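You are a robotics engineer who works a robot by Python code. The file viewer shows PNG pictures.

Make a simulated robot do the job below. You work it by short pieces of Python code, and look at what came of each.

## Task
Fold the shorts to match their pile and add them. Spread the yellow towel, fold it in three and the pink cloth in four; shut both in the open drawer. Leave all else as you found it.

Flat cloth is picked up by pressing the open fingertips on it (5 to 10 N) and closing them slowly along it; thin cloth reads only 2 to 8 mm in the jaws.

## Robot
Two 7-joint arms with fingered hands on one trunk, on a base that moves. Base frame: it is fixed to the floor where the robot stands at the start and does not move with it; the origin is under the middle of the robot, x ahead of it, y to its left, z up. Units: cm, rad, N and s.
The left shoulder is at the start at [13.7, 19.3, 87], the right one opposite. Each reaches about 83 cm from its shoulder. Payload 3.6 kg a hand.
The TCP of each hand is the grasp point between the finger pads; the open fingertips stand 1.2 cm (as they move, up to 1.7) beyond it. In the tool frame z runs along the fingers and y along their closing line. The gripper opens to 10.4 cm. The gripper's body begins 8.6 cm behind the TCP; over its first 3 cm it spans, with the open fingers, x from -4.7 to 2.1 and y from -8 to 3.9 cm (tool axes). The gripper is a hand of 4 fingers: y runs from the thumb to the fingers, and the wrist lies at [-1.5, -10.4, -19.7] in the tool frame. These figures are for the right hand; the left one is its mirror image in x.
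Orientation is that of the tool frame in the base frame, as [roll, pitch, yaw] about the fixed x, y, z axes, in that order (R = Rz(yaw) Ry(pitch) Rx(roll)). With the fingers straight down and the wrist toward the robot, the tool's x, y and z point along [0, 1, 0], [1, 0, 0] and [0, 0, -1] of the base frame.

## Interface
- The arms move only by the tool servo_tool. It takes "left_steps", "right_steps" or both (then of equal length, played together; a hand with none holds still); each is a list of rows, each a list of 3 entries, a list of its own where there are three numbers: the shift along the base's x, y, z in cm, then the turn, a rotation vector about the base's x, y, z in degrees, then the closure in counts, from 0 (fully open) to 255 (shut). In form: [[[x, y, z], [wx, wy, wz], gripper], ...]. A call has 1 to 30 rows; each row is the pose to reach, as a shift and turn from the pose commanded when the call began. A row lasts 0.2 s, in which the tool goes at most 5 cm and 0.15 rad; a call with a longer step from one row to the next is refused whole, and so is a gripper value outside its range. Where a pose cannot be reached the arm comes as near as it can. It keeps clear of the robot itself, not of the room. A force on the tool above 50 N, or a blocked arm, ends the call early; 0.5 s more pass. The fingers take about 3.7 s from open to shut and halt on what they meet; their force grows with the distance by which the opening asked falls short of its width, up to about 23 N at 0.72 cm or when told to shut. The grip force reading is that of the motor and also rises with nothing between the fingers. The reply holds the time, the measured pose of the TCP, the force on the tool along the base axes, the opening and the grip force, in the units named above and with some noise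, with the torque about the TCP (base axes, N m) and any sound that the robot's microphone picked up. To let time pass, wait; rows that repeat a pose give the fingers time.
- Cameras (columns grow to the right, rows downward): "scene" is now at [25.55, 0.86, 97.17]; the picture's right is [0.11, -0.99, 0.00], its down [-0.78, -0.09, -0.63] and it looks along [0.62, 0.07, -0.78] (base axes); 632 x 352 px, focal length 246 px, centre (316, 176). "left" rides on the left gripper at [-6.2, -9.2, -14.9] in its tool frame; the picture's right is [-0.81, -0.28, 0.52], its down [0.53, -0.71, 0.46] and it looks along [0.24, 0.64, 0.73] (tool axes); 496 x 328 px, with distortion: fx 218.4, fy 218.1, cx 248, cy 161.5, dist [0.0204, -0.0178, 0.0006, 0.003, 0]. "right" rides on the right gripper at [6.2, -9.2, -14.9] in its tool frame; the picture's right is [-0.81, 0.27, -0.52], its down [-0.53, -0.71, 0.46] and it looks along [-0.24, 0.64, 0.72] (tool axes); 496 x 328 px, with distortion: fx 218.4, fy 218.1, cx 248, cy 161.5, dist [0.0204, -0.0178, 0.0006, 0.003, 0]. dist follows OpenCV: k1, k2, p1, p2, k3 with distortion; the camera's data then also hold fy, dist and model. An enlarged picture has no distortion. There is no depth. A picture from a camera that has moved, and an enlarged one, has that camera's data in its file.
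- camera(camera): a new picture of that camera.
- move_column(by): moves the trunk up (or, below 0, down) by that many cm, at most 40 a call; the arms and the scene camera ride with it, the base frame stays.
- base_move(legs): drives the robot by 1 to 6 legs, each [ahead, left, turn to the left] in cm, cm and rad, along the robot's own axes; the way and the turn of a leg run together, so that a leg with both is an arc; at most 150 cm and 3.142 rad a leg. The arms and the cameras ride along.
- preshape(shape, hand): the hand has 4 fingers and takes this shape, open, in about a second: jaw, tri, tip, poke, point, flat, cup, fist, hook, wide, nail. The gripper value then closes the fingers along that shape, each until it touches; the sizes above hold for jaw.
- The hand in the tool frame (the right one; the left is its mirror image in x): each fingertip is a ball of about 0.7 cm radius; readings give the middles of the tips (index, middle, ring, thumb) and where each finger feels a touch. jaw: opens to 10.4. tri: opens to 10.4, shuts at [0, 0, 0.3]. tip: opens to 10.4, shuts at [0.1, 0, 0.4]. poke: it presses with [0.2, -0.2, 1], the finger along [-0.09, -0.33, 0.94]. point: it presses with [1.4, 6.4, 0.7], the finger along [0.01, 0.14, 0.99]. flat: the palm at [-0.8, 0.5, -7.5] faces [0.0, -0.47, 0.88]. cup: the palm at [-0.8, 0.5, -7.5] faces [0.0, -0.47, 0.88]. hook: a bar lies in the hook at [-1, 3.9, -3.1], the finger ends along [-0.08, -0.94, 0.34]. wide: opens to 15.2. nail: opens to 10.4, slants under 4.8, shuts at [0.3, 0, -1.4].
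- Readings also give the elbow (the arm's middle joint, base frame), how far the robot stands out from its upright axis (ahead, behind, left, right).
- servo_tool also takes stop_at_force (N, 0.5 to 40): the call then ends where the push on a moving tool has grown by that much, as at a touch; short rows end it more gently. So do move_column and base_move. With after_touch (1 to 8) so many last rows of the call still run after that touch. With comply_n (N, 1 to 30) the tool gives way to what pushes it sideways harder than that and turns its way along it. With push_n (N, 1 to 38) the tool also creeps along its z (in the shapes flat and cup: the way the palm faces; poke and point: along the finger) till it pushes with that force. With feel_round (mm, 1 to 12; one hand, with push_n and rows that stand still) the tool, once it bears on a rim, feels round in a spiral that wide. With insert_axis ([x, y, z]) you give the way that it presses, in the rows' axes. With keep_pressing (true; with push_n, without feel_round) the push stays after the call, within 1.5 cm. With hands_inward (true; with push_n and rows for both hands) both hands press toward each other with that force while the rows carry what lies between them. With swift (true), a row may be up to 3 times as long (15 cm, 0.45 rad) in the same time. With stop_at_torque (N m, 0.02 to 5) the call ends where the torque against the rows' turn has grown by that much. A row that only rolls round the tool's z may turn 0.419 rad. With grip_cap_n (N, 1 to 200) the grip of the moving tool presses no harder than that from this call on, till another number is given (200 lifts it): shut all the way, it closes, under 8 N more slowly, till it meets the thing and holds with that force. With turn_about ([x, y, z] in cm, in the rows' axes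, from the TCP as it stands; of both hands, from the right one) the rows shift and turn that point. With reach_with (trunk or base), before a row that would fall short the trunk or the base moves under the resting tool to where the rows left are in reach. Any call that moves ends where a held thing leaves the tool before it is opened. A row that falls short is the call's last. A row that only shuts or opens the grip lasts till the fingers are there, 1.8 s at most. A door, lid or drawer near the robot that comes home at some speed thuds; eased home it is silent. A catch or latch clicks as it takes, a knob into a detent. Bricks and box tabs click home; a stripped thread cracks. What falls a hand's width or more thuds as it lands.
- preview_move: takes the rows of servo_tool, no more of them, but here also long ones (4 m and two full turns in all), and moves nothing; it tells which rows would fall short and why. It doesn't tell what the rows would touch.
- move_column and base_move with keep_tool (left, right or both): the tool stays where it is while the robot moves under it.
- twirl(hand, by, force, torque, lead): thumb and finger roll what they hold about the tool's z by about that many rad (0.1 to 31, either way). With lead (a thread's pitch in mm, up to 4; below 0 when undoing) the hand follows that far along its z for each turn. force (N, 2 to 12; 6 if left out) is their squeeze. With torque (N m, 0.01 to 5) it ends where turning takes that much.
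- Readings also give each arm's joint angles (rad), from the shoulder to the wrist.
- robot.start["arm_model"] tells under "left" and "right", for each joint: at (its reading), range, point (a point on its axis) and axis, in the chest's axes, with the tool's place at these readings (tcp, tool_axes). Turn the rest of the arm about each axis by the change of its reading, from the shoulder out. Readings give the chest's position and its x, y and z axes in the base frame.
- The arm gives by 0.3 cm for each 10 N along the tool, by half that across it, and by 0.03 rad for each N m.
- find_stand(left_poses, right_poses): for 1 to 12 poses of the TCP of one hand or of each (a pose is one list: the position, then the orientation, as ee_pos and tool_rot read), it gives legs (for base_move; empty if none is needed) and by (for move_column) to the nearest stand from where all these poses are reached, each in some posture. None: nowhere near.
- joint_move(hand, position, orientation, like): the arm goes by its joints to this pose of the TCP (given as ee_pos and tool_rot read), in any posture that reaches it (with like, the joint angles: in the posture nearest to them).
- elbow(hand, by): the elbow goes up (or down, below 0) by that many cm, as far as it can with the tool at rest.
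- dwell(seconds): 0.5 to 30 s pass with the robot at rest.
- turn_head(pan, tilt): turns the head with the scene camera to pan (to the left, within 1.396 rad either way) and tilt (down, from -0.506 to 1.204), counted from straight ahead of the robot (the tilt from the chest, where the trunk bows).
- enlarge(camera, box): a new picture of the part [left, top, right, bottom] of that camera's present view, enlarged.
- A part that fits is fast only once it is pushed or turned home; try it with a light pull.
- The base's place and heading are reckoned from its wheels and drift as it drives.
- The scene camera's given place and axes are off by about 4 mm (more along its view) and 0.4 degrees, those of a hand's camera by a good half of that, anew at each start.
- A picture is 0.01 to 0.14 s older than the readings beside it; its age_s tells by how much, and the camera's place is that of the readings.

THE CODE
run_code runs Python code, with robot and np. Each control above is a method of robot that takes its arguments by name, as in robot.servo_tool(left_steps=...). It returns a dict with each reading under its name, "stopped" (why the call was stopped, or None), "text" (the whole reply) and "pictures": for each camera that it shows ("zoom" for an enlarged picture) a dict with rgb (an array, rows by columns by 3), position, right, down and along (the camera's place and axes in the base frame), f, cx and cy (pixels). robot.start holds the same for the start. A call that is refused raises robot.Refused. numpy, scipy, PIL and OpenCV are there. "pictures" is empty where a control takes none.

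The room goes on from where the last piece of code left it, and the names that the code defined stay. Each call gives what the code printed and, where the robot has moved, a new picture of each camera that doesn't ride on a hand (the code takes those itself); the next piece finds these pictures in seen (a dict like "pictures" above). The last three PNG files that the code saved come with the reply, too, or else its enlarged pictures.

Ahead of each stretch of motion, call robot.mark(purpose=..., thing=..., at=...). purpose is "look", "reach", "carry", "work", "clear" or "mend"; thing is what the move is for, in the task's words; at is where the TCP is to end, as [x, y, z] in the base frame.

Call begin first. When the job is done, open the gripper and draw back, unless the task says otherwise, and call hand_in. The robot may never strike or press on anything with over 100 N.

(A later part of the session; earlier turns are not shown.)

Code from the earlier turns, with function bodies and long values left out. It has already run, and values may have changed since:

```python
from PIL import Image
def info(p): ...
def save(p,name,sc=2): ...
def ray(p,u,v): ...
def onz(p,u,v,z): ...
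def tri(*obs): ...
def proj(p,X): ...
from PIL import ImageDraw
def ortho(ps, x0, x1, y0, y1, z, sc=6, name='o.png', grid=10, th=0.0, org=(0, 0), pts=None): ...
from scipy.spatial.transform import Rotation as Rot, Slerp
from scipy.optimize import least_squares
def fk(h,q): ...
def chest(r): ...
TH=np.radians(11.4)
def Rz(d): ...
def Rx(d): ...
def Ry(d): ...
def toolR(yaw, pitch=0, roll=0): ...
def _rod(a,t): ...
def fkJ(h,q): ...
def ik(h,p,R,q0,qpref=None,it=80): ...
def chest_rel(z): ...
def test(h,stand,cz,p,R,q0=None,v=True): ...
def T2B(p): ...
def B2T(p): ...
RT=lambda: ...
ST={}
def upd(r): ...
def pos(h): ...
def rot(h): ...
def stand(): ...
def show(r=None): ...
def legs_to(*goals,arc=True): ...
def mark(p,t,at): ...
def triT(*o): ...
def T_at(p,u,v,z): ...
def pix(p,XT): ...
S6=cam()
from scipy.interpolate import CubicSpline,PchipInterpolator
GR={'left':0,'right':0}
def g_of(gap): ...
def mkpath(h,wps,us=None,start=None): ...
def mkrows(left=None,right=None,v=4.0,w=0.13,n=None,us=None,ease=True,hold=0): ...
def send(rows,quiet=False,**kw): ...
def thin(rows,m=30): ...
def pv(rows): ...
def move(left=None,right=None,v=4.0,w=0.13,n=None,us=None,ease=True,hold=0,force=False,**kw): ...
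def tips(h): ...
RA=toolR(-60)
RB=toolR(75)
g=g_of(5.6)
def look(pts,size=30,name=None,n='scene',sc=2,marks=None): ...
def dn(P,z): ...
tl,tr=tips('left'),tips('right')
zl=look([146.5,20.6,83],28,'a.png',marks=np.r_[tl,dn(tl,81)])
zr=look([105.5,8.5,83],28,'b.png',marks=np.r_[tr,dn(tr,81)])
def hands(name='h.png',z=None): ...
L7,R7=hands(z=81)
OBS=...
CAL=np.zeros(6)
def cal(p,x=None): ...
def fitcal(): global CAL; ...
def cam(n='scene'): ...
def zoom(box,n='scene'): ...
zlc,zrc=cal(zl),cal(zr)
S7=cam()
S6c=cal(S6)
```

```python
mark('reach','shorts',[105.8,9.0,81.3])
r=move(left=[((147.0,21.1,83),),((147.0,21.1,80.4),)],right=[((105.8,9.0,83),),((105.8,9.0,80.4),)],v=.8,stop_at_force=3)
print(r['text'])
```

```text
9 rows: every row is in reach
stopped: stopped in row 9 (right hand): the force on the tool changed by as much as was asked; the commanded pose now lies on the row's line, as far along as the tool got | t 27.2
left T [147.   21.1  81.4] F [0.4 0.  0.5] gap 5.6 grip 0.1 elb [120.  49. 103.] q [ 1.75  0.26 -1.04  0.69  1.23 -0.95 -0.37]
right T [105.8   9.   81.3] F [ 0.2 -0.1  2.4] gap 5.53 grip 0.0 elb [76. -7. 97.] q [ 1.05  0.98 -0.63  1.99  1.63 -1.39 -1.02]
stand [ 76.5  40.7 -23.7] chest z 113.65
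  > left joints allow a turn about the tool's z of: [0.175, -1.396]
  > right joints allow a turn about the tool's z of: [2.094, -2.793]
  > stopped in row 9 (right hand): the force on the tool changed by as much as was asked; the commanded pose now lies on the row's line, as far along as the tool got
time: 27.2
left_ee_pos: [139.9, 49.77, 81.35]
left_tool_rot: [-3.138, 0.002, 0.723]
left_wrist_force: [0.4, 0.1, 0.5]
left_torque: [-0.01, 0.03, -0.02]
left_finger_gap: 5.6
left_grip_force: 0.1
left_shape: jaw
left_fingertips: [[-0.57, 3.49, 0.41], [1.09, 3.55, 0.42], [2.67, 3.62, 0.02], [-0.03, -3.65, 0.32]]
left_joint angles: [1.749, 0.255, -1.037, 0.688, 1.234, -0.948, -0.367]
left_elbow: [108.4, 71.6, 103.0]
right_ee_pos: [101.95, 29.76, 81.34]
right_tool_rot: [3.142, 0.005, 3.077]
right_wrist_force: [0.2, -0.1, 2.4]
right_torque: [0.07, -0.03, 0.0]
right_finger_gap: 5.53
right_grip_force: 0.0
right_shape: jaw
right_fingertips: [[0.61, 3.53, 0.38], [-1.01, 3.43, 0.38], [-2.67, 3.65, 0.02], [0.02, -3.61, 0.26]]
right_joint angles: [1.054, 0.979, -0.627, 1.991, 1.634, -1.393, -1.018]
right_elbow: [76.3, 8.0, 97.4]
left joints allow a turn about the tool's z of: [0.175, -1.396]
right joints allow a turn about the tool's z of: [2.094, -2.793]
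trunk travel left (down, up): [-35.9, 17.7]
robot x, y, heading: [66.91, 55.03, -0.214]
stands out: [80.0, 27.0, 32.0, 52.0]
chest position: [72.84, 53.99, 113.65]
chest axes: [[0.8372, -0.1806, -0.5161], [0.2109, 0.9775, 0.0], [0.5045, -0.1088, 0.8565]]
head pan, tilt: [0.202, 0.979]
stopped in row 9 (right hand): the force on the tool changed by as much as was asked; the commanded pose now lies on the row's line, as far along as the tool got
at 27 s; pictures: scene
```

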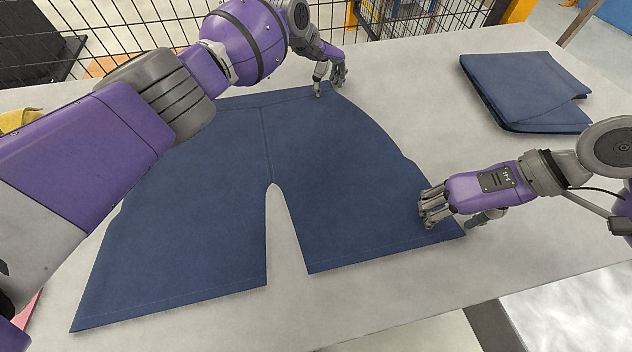

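```python
def pinch(hs,push=7,pre=4,n=12,post=3,gend=255,shift=None,**kw):
    rows={}
    for h in hs:
        g0=GR[h];sh=np.zeros(3) if shift is None or h not in shift else np.array(shift[h],float)
        rows[h+'_steps']=[[[0,0,0],[0,0,0],g0]]*pre+[[(RT()@sh*(i+1)/n).round(3).tolist(),[0,0,0],int(round(g0+(gend-g0)*(i+1)/n))] for i in range(n)]
        rows[h+'_steps']+=[rows[h+'_steps'][-1]]*post
    return send(rows,push_n=push,**kw)
mark('work','shorts',[105.8,9.0,81.3])
r=pinch(['left','right'])
print(ST['left_fingertips'],ST['right_fingertips'])
zl=look([146.5,20.6,82],24,'a.png');zr=look([105.5,8.5,82],24,'b.png');L7,R7=hands()
```

```text
stopped: None | t 34.6
left T [147.   21.   81.1] F [-3.2  0.2  7. ] gap 1.01 grip 23.0 elb [120.  49. 103.] q [ 1.74  0.25 -1.03  0.67  1.24 -0.94 -0.38]
right T [105.9   9.1  81.3] F [2.1 2.4 6.4] gap 1.05 grip 23.0 elb [76. -7. 97.] q [ 1.05  0.98 -0.63  1.99  1.63 -1.39 -1.02]
stand [ 76.5  40.7 -23.7] chest z 113.66
  > left_mean force: [-1.1, -0.59, 6.61]
  > left_touch: [[-1.0, 1.27, 1.11], -, -, -]
  > right_mean force: [1.27, 1.81, 6.71]
  > left joints allow a turn about the tool's z of: [0.175, -1.396]
  > right joints allow a turn about the tool's z of: [2.094, -2.793]
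[[-0.64, 1.14, 0.33], [1.14, 1.09, 0.27], [2.7, 0.87, 0.11], [-0.34, -0.27, -0.01]] [[0.52, 1.4, 0.45], [-1.16, 1.3, 0.32], [-2.79, 0.99, 0.11], [0.11, -0.13, 0.04]]
at 35 s; pictures: scene, a.png, b.png, h.png
```

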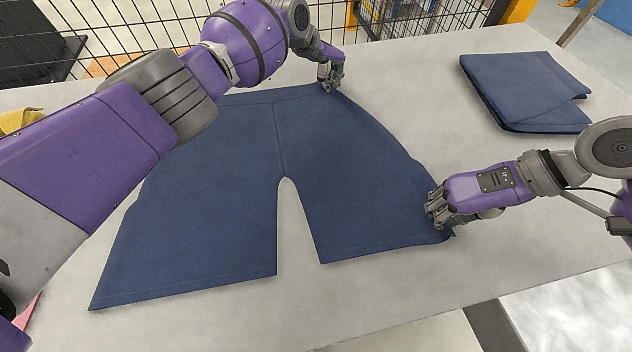

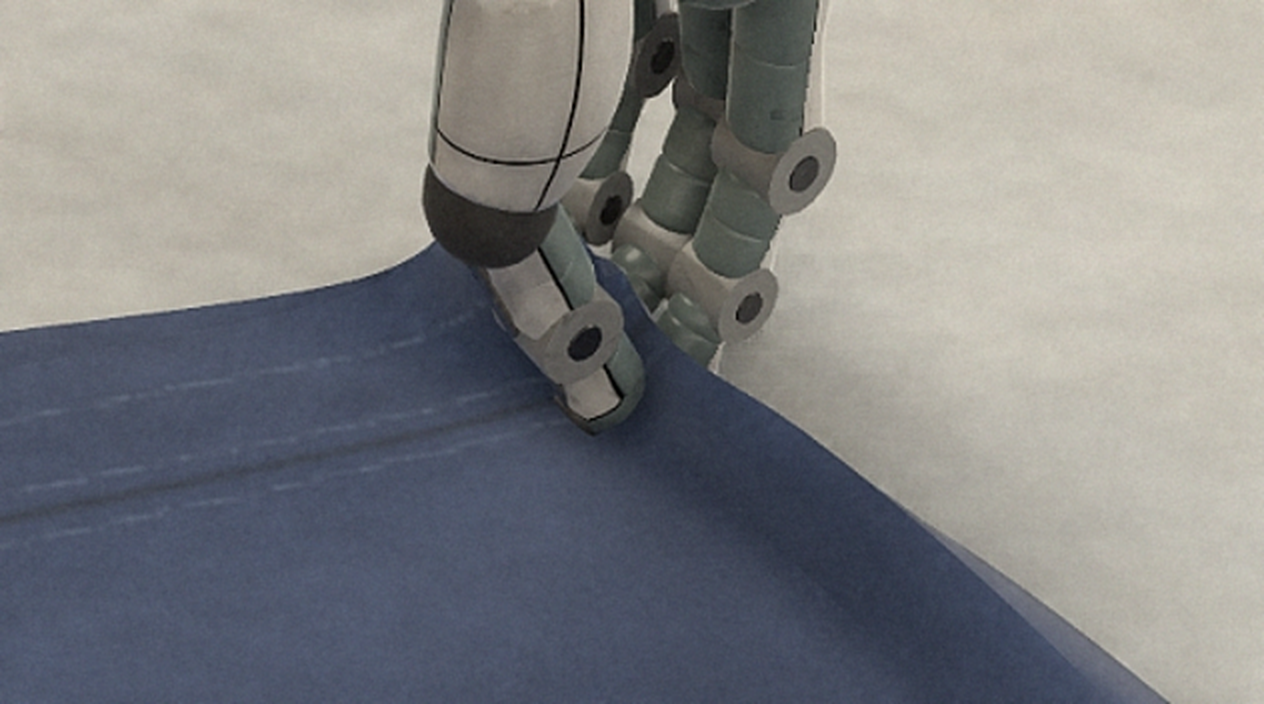

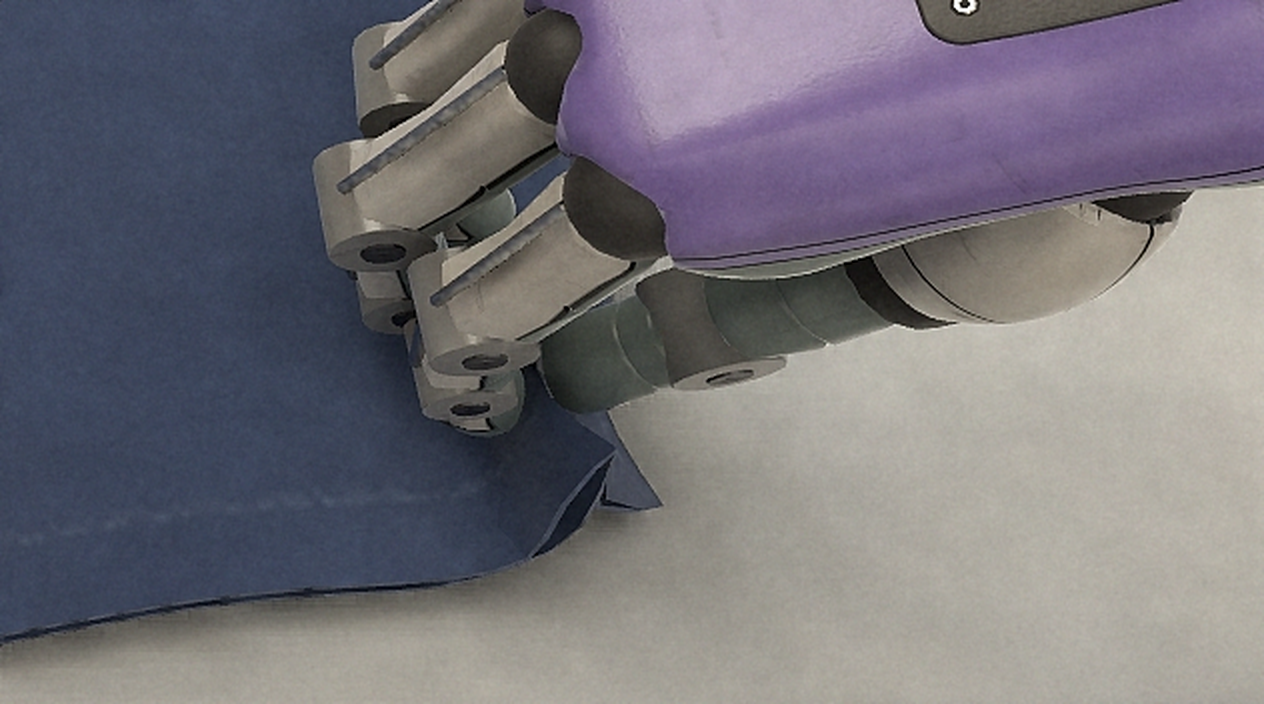

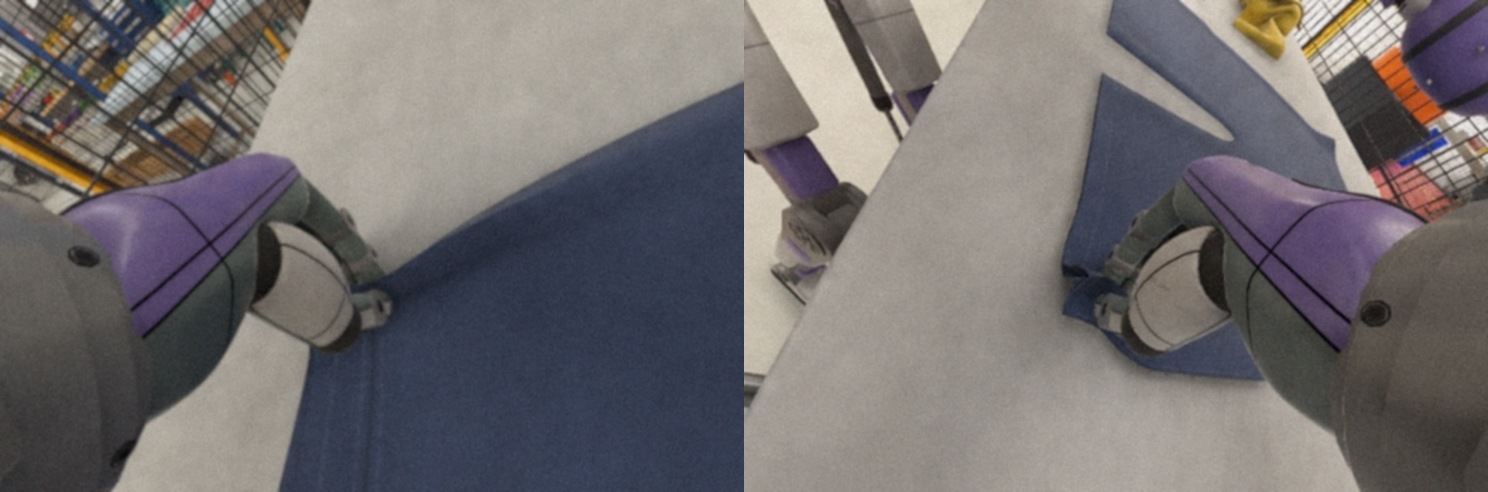

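```python
ZT=80.0
S8=cam()
def omap(ps,x0,x1,y0,y1,z=80.4,sc=8,name='o1.png',grid=10,pts=None): return ortho(ps,x0,x1,y0,y1,z,sc=sc,name=name,grid=grid,th=TH,pts=pts)
omap([S8],88,165,-10,85,sc=10)
```

```text
at 35 s; pictures: o1.png
```

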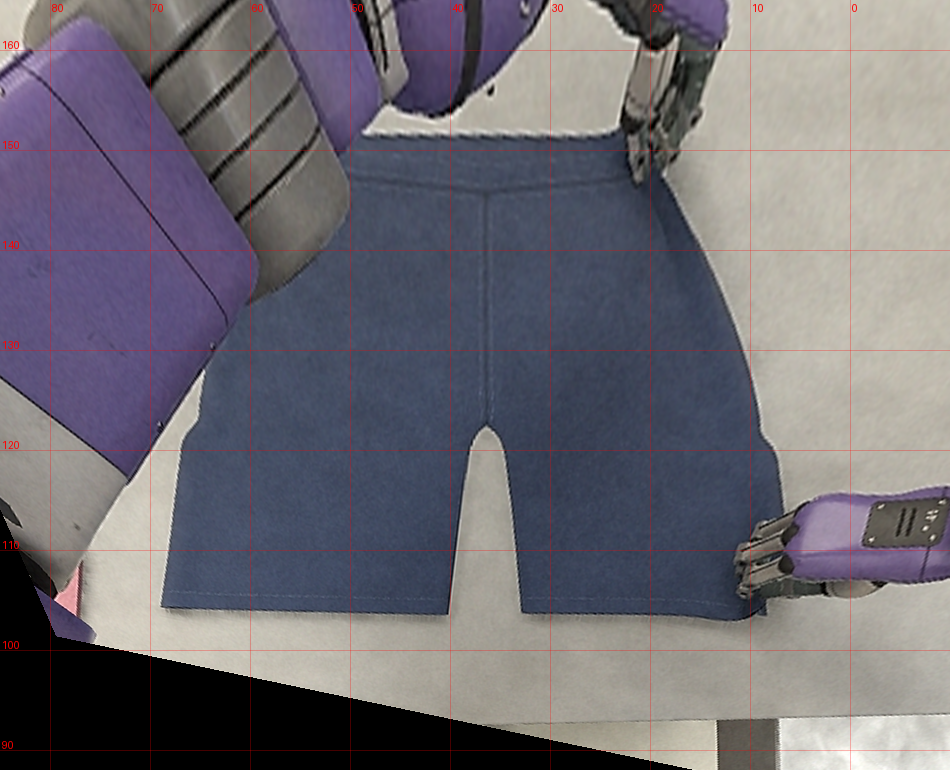

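```python
mark('work','shorts',[105.9,25.4,103])
r=move(left=[((147,21.6,84.5),),((147,23.2,88),),((147,25.4,90.6),)],right=[((105.9,10.8,88),),((105.9,16,96.5),),((105.9,25.4,103.5),)],us=[.28,.62,1],v=3)
L8,R8=hands()
```

```text
12 rows: every row is in reach
stopped: None | t 37.5
left T [147.1  25.5  90.2] F [-2.5 -0.1  0. ] gap 0.77 grip 23.1 elb [122.  54. 105.] q [ 1.81  0.44 -0.98  0.98  1.23 -1.15 -0.25]
right T [105.8  25.4 103.2] F [ 2.8  0.3 -1. ] gap 1.01 grip 22.6 elb [ 94.  -4. 104.] q [ 1.71  0.57 -0.7   2.27  1.78 -1.63 -0.09]
stand [ 76.5  40.7 -23.7] chest z 113.65
  > left joints allow a turn about the tool's z of: [0.349, -1.745]
  > right joints allow a turn about the tool's z of: [0.698, -3.142]
at 39 s; pictures: scene, h.png
```

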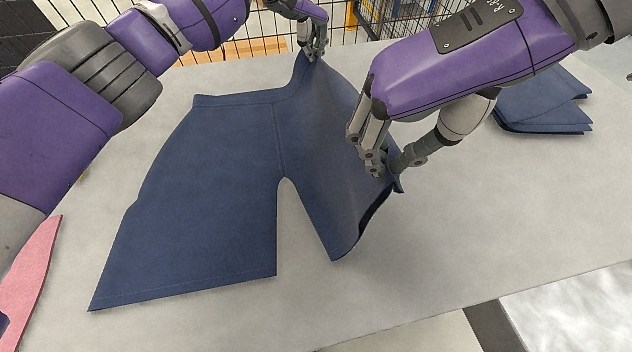

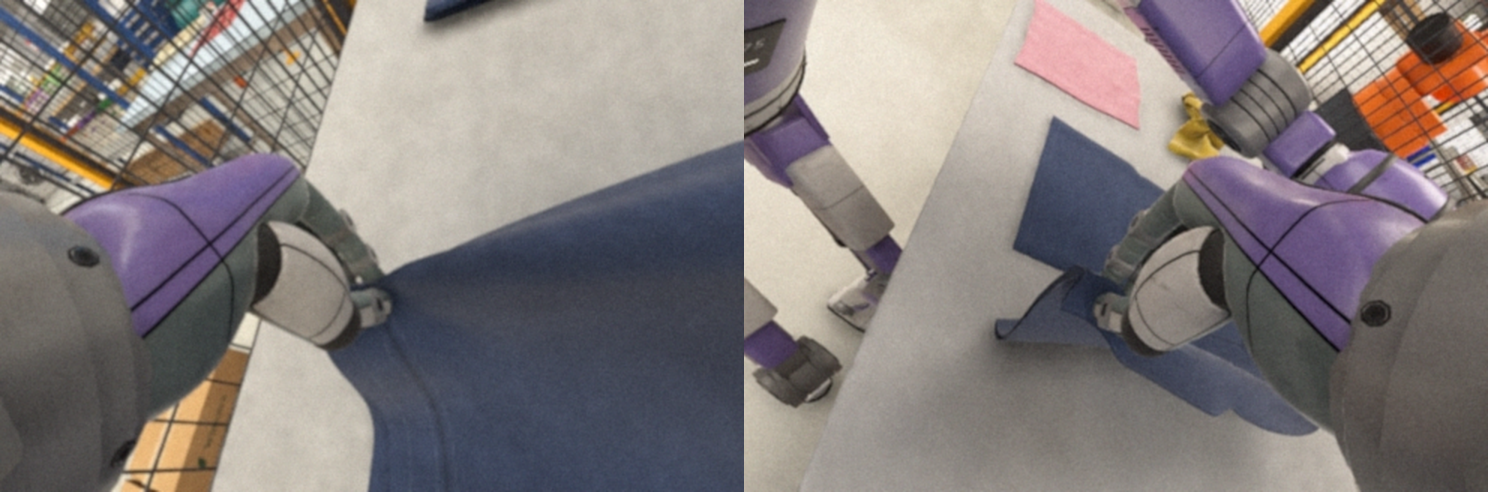

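```python
mark('work','shorts',[105.8,47.4,103])
s_=stand();L=legs_to((s_[0],s_[1]+22,s_[2]));print(L)
r=upd(robot.base_move(legs=L));show(r)
S9=cam();L9,R9=hands()
omap([S9],88,165,0,95,sc=10)
```

```text
[[-8.83, 20.15, 0.0]]
stopped: None | t 41.4
left T [147.   46.7  90.1] F [-1.9 -0.   0.1] gap 0.53 grip 23.2 elb [122.  76. 105.] q [ 1.81  0.44 -0.98  0.98  1.23 -1.15 -0.25]
right T [105.8  46.4 103.1] F [ 1.8  0.4 -1.5] gap 1.01 grip 22.9 elb [ 94.  17. 104.] q [ 1.71  0.57 -0.7   2.27  1.78 -1.63 -0.09]
stand [ 76.5  62.3 -23.7] chest z 113.65
at 42 s; pictures: scene, h.png, o1.png
```

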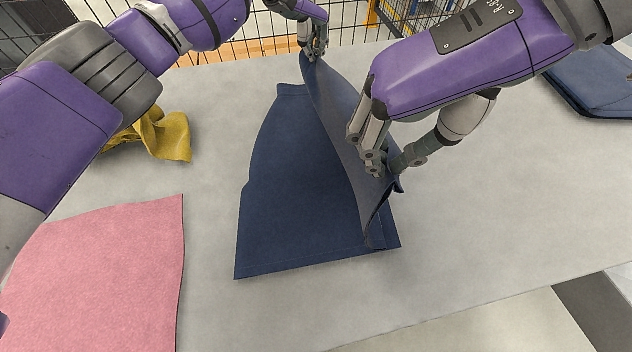

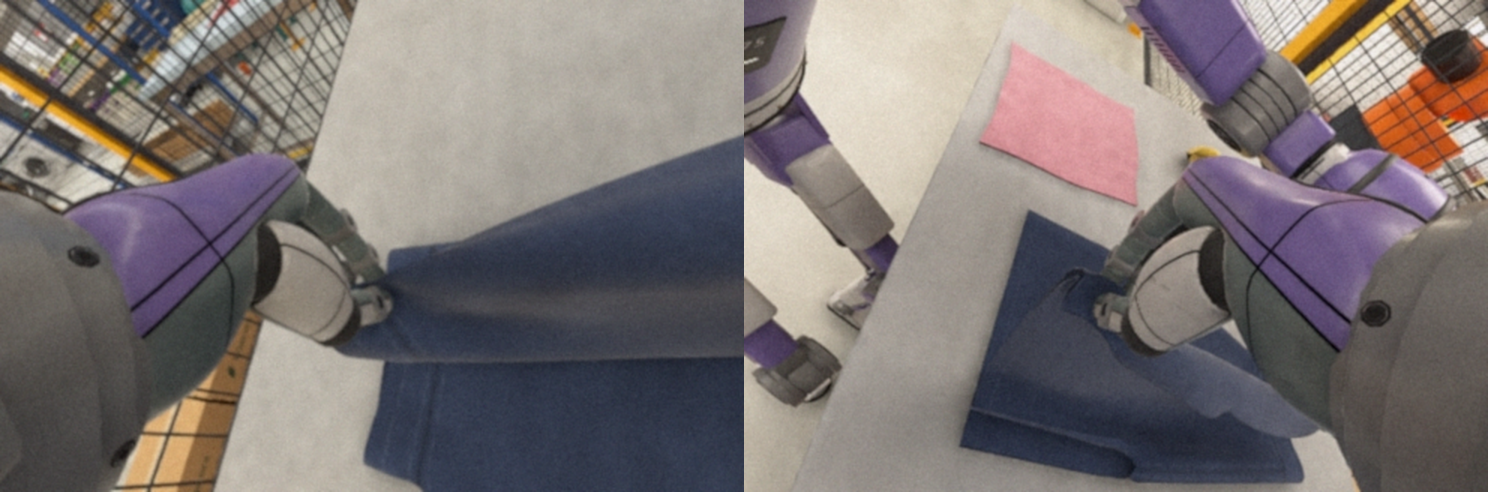

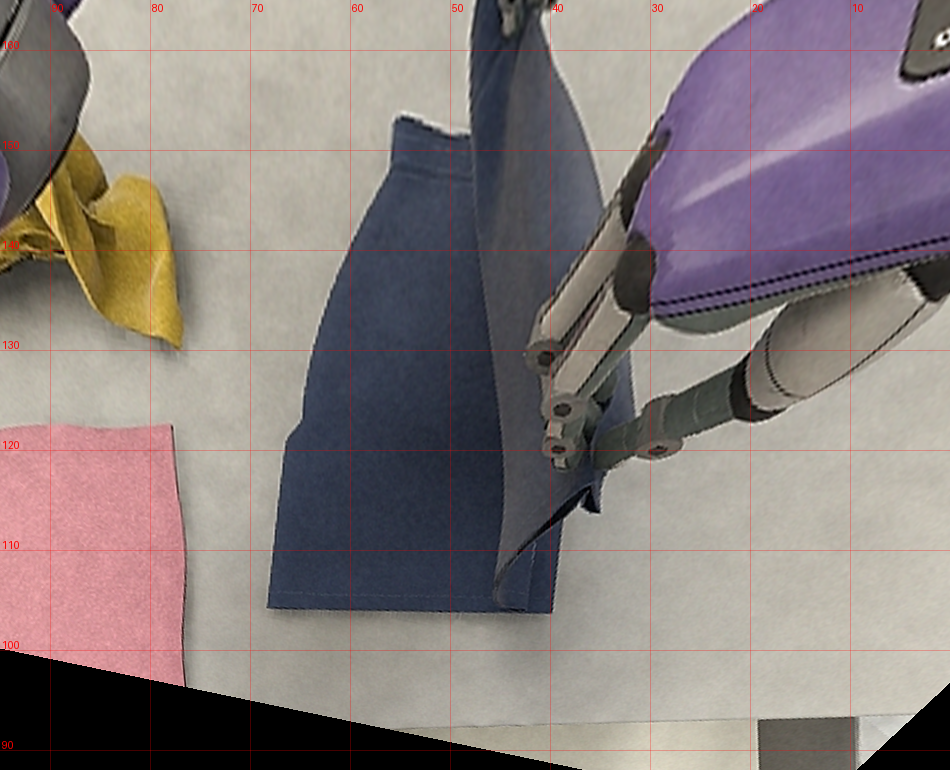

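```python
def hand_low(h,p,R,gap=0):
    sx=1 if h=='right' else -1
    pts=[([0,-(gap/2+.7),.3],.7),([.6,gap/2+.7,.4],.7),([-2.8,gap/2+.7,0],.7),([-1.5,-10.4,-19.7],5),([6.2,-9.2,-14.9],3),([-4.7,-8,-8.6],0),([2.1,-8,-8.6],0),([-4.7,3.9,-8.6],0),([2.1,3.9,-8.6],0),([0,-4-gap/4,-5],1.3)]
    return np.array([round(p[2]+(R@(np.array(a)*[sx,1,1]))[2]-r_,1) for a,r_ in pts])
for th in(30,40,50):
    print(th,hand_low('left',(0,0,83.3),Rx(-th)@RA),hand_low('right',(0,0,83),Rx(-th)@RB))
    pv(mkrows(left=[((146.7,49,87.5),Rx(-th*.6)@RA),((146.6,50.3,83.4),Rx(-th)@RA)],right=[((106.6,57.5,94),Rx(-th*.6)@RB),((106.9,62.3,83),Rx(-th)@RB)],us=[.55,1],v=3))
    s_=stand()
    def q_now(h):return np.array(ST[h+'_joint angles'])
    test('left',s_,113.65,(146.6,50.3,83.4),Rx(-th)@RA,q_now('left'));test('right',s_,113.65,(106.9,62.3,83),Rx(-th)@RB,q_now('right'))
```

```text
30 [82.  82.7 82.2 90.5 90.8 86.1 87.8 91.3 93.  84.6] [ 82.4  81.5  82.3 100.3  96.5  94.9  94.   89.2  88.3  88. ]
11 rows: every row is in reach
left [147.  50.  83.] err 0.1 q [ 1.26  0.41 -0.24  1.09  1.35 -1.01 -0.71] marg 0.82 j2 elb [29. 31. 93.] wr [58. 32. 96.]
right [107.  62.  83.] err 0.0 q [ 1.52 -0.08 -1.43  2.    0.92 -1.84  0.13] marg 0.17 j6 elb [ 34. -14.  96.] wr [ 26.  12. 105.]
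40 [82.  82.9 82.1 87.1 88.6 83.9 86.1 90.5 92.7 83.6] [82.5 81.5 82.3 99.8 96.1 95.3 94.2 87.9 86.8 88. ]
11 rows: every row is in reach
left [147.  50.  83.] err 0.1 q [ 1.21  0.34 -0.05  1.02  1.45 -1.04 -0.89] marg 0.74 j2 elb [29. 29. 91.] wr [57. 34. 92.]
right [107.  62.  83.] err 0.0 q [ 1.54 -0.19 -1.49  1.9   0.9  -1.98  0.14] marg 0.03 j6 elb [ 33. -10.  96.] wr [ 25.  16. 105.]
50 [81.9 83.  82.  83.5 86.1 81.7 84.3 89.6 92.2 82.6] [82.6 81.4 82.3 98.7 95.2 95.4 94.  86.6 85.2 87.9]
11 rows: every row is in reach
left [147.  50.  83.] err 0.2 q [ 1.21  0.25  0.13  0.91  1.54 -1.11 -1.08] marg 0.66 j2 elb [29. 27. 91.] wr [57. 35. 89.]
right [107.  62.  83.] err 0.1 q [ 1.68 -0.3  -1.62  1.77  1.02 -1.98  0.22] marg 0.03 j6 elb [ 34.  -7. 100.] wr [ 23.  19. 104.]
at 42 s; pictures: scene
```

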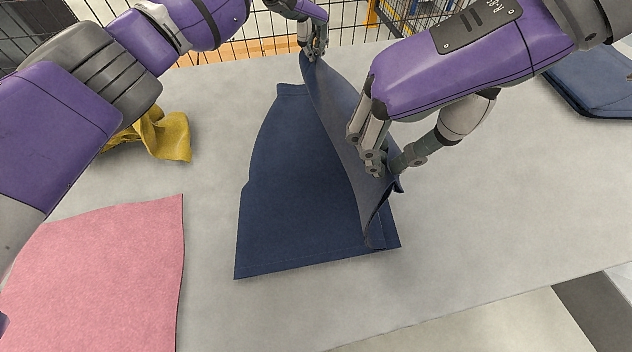

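```python
mark('work','shorts',[106.9,62.3,83.3])
r=move(left=[((146.6,49,87.5),Rx(-21)@RA),((146.6,50.3,83.6),Rx(-35)@RA)],right=[((106.7,57.5,94),Rx(-21)@RB),((106.9,62.3,83.3),Rx(-35)@RB)],us=[.55,1],v=2.5)
S9=cam();L9,R9=hands()
omap([S9],88,165,0,95,sc=10)
```

```text
13 rows: every row is in reach
stopped: None | t 45.1
left T [146.6  50.4  83.6] F [ 0.4  0.6 -0.2] gap 0.49 grip 23.1 elb [117.  82.  95.] q [ 1.32  0.56 -0.55  1.04  1.77 -0.81 -0.82]
right T [106.9  62.4  83.3] F [ 0.5 -0.2  0.1] gap 0.77 grip 23.3 elb [105.  36. 103.] q [ 1.79 -0.13 -1.6   1.95  1.11 -1.69  0.28]
stand [ 76.5  62.3 -23.7] chest z 113.59
  > left joints allow a turn about the tool's z of: [0.524, -0.175]
  > right joints allow a turn about the tool's z of: [1.047, -1.396]
at 45 s; pictures: scene, h.png, o1.png
```

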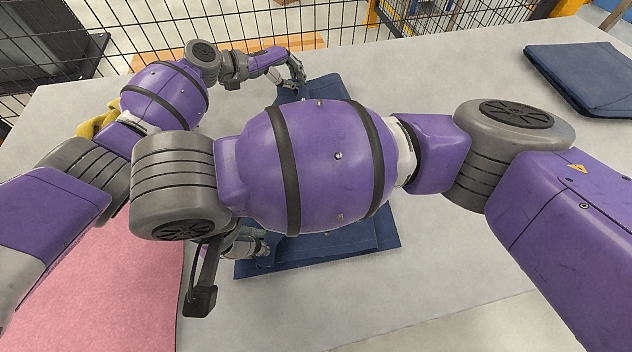

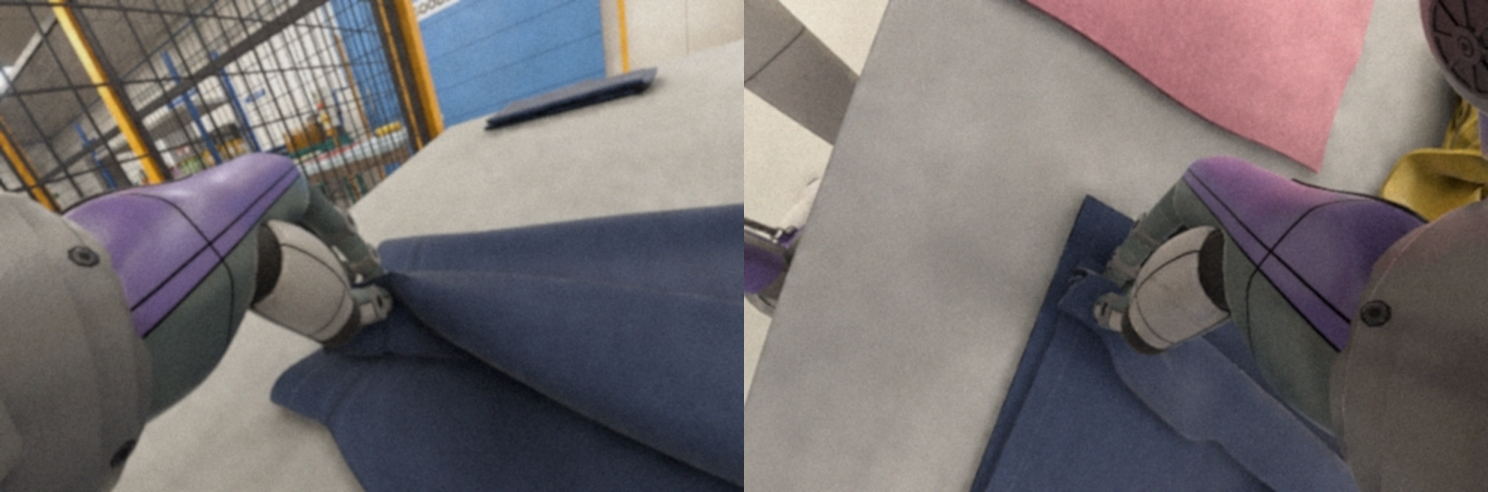

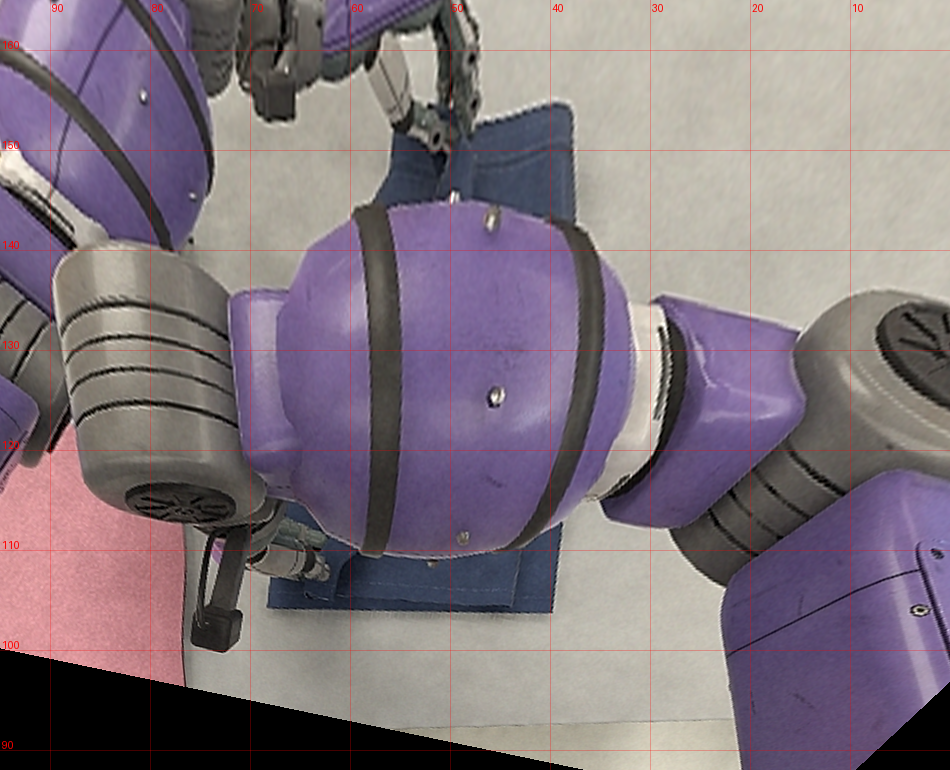

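```python
za_=look([148,46,82],32,'a.png')
zb_=look([106,54,81],40,'b.png')
zc_=zoom([180,130,400,290],'left');save(zc_,'c.png',2)
```

```text
at 45 s; pictures: a.png, b.png, c.png
```

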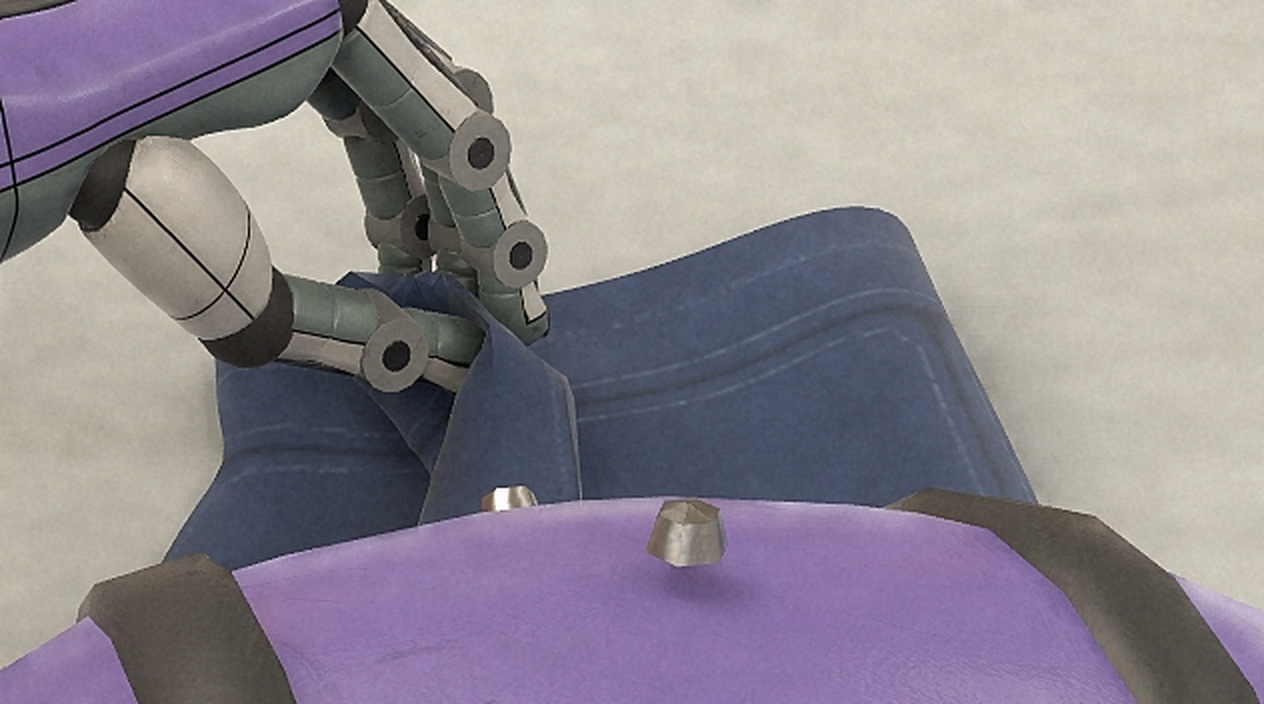

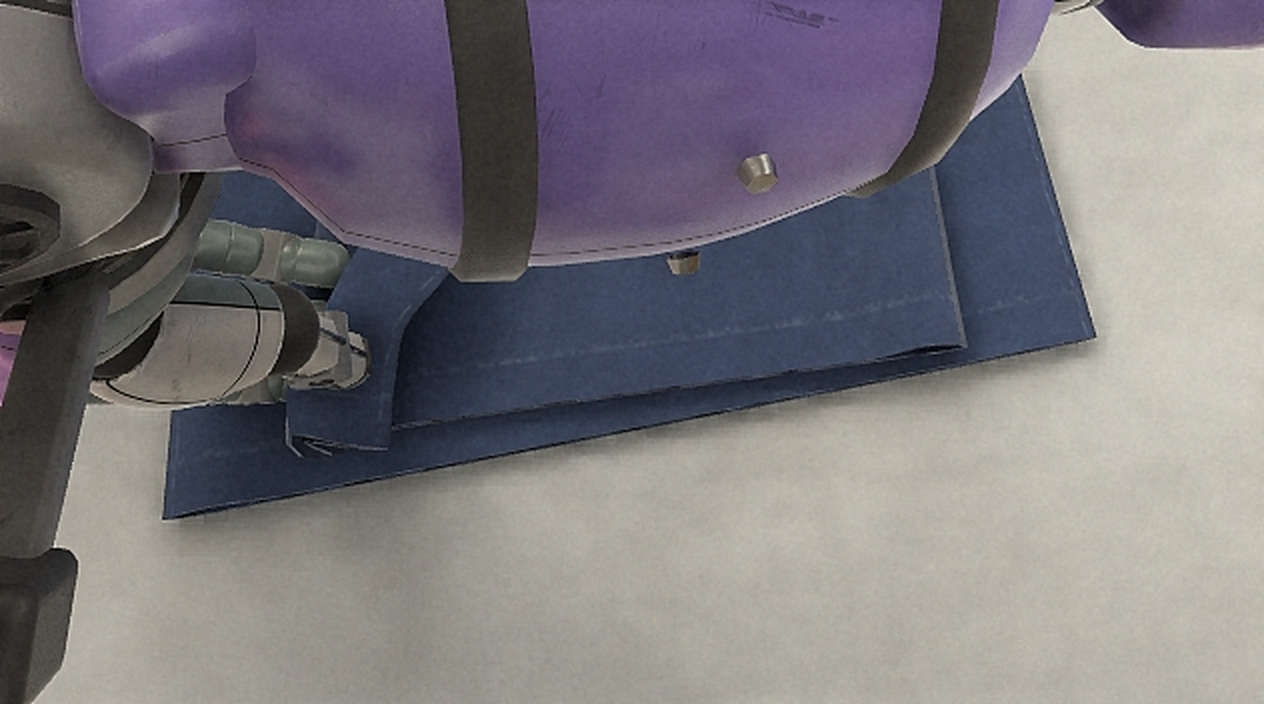

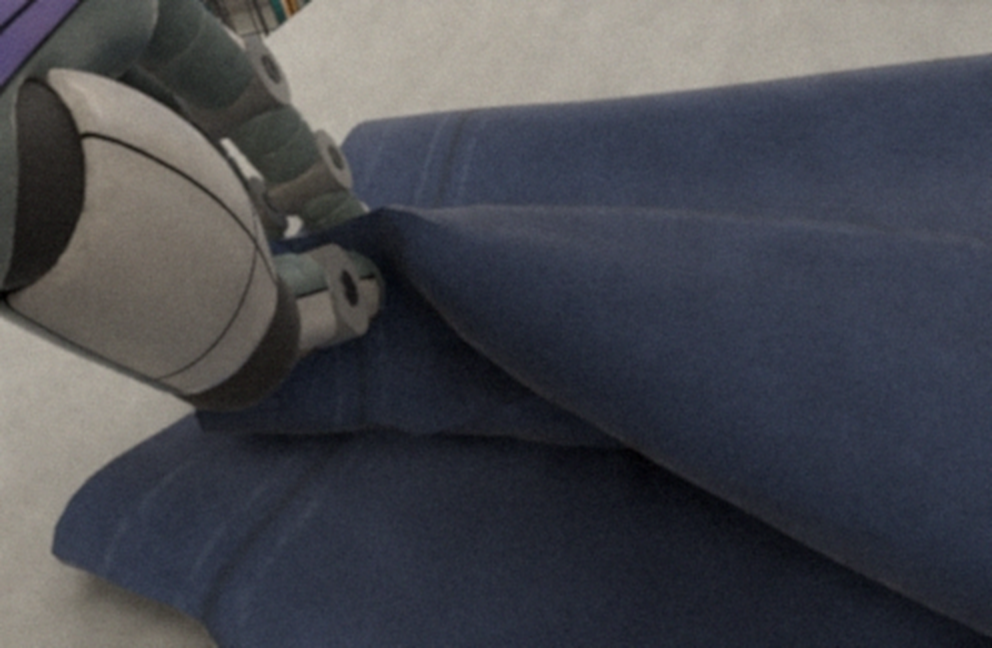

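```python
mark('work','shorts',[106.2,58.9,83.0])
r=move(left=[((146.6,48.0,83.5),)],right=[((106.3,58.7,83.0),)],v=1.2)
S9=cam();L9,R9=hands()
zb_=look([106,54,81],40,'b.png');za_=look([148,46,82],32,'a.png')
```

```text
6 rows: every row is in reach
stopped: None | t 46.7
left T [146.6  48.   83.5] F [-0.5  0.8 -0.2] gap 0.49 grip 23.7 elb [117.  81.  95.] q [ 1.35  0.51 -0.57  1.01  1.74 -0.79 -0.8 ]
right T [106.3  58.7  83. ] F [1.  0.4 0.7] gap 0.77 grip 23.5 elb [104.  33. 102.] q [ 1.79 -0.01 -1.6   2.05  1.11 -1.69  0.26]
stand [ 76.5  62.3 -23.7] chest z 113.58
  > left joints allow a turn about the tool's z of: [0.349, -0.175]
  > right joints allow a turn about the tool's z of: [1.222, -1.745]
at 47 s; pictures: scene, h.png, b.png, a.png
```

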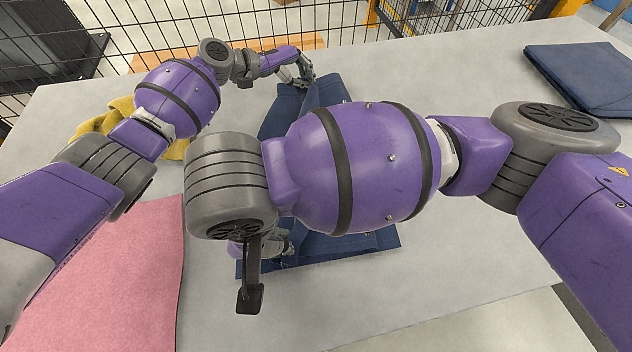

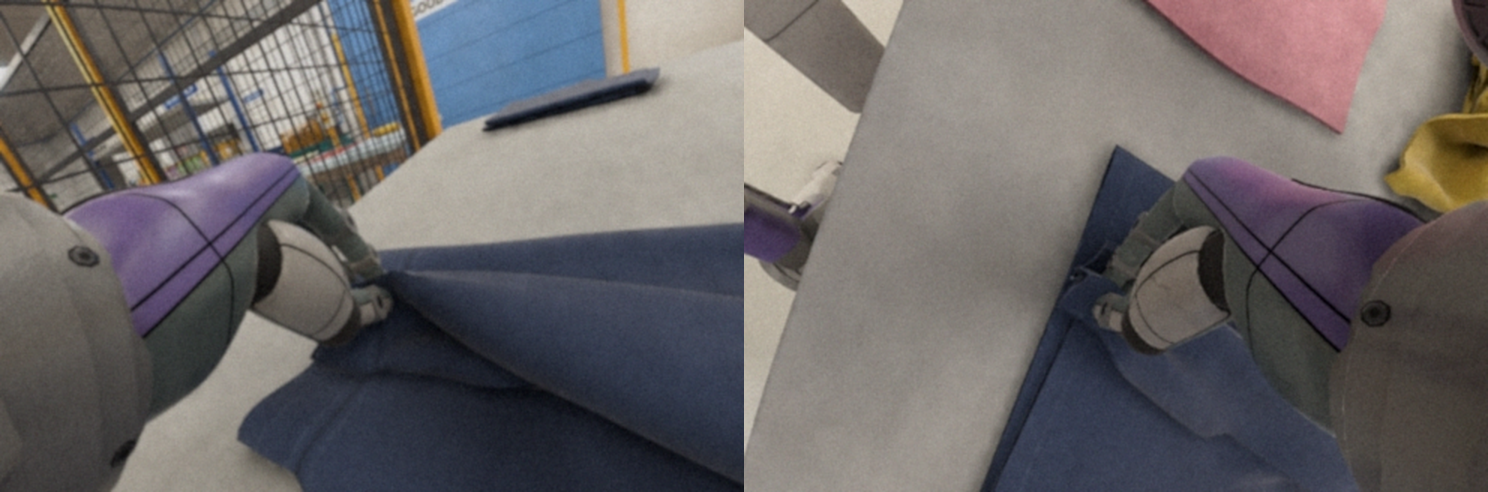

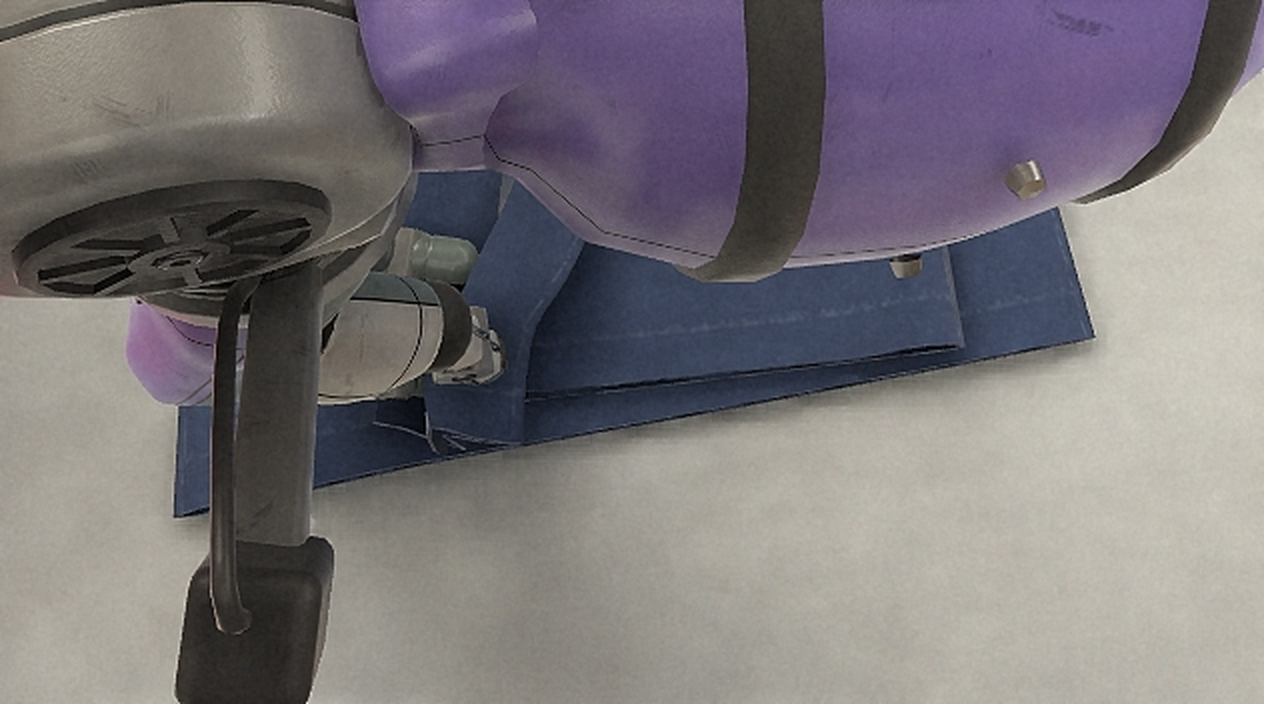

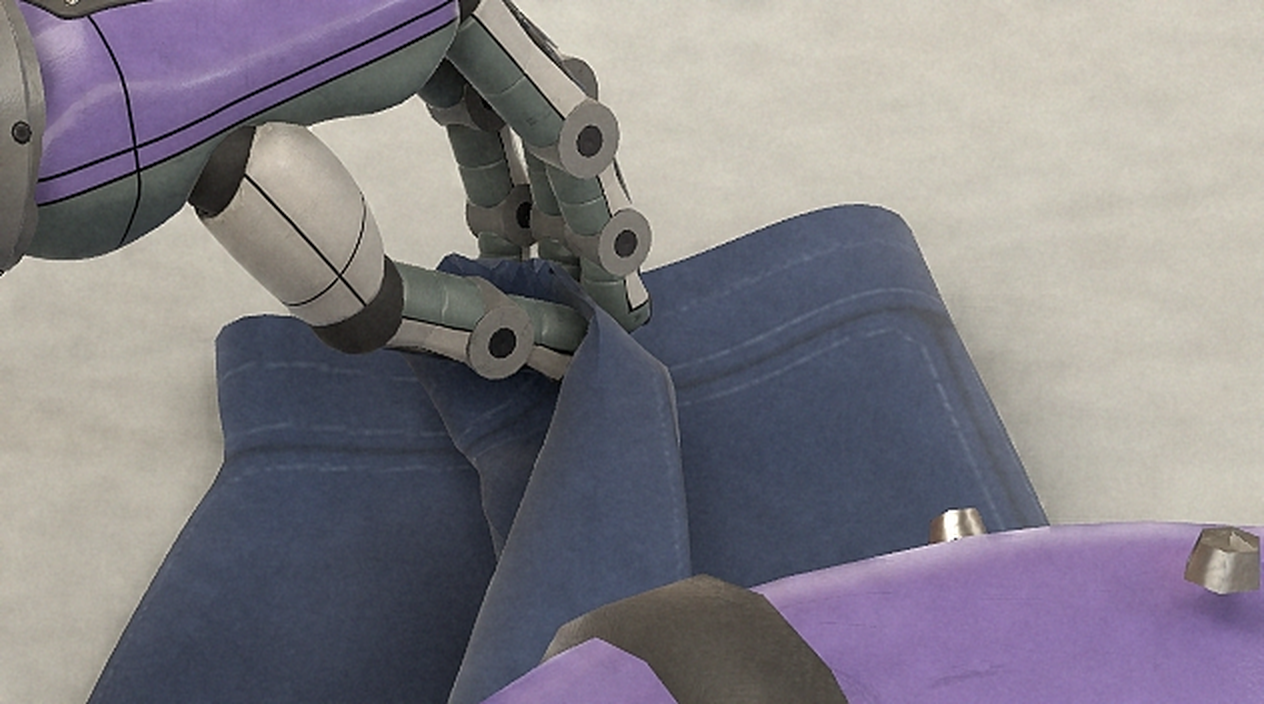

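```python
mark('mend','shorts',[106.2,41.5,103.3])
r=move(left=[((146.6,46.5,88.5),Rx(-25)@RA),((146.7,41.8,91.8),Rx(-12)@RA)],right=[((106.3,53.5,96),Rx(-22)@RB),((106.3,41.5,103.3),Rx(-8)@RB)],us=[.55,1],v=3)
S9=cam();L9,R9=hands()
omap([S9],88,165,0,95,sc=10)
```

```text
12 rows: every row is in reach
stopped: None | t 49.8
left T [146.7  41.7  91.8] F [-0.3 -0.  -0.7] gap 0.49 grip 23.3 elb [121.  74. 104.] q [ 1.77  0.39 -0.92  0.96  1.31 -1.   -0.26]
right T [106.3  41.4 103.2] F [ 0.5 -0.3 -0.3] gap 0.77 grip 23.0 elb [ 91.  14. 108.] q [ 1.87  0.72 -0.84  2.21  1.86 -1.63 -0.23]
stand [ 76.5  62.3 -23.7] chest z 113.69
  > left joints allow a turn about the tool's z of: [0.349, -1.745]
  > right joints allow a turn about the tool's z of: [0.873, -2.967]
at 50 s; pictures: scene, h.png, o1.png
```

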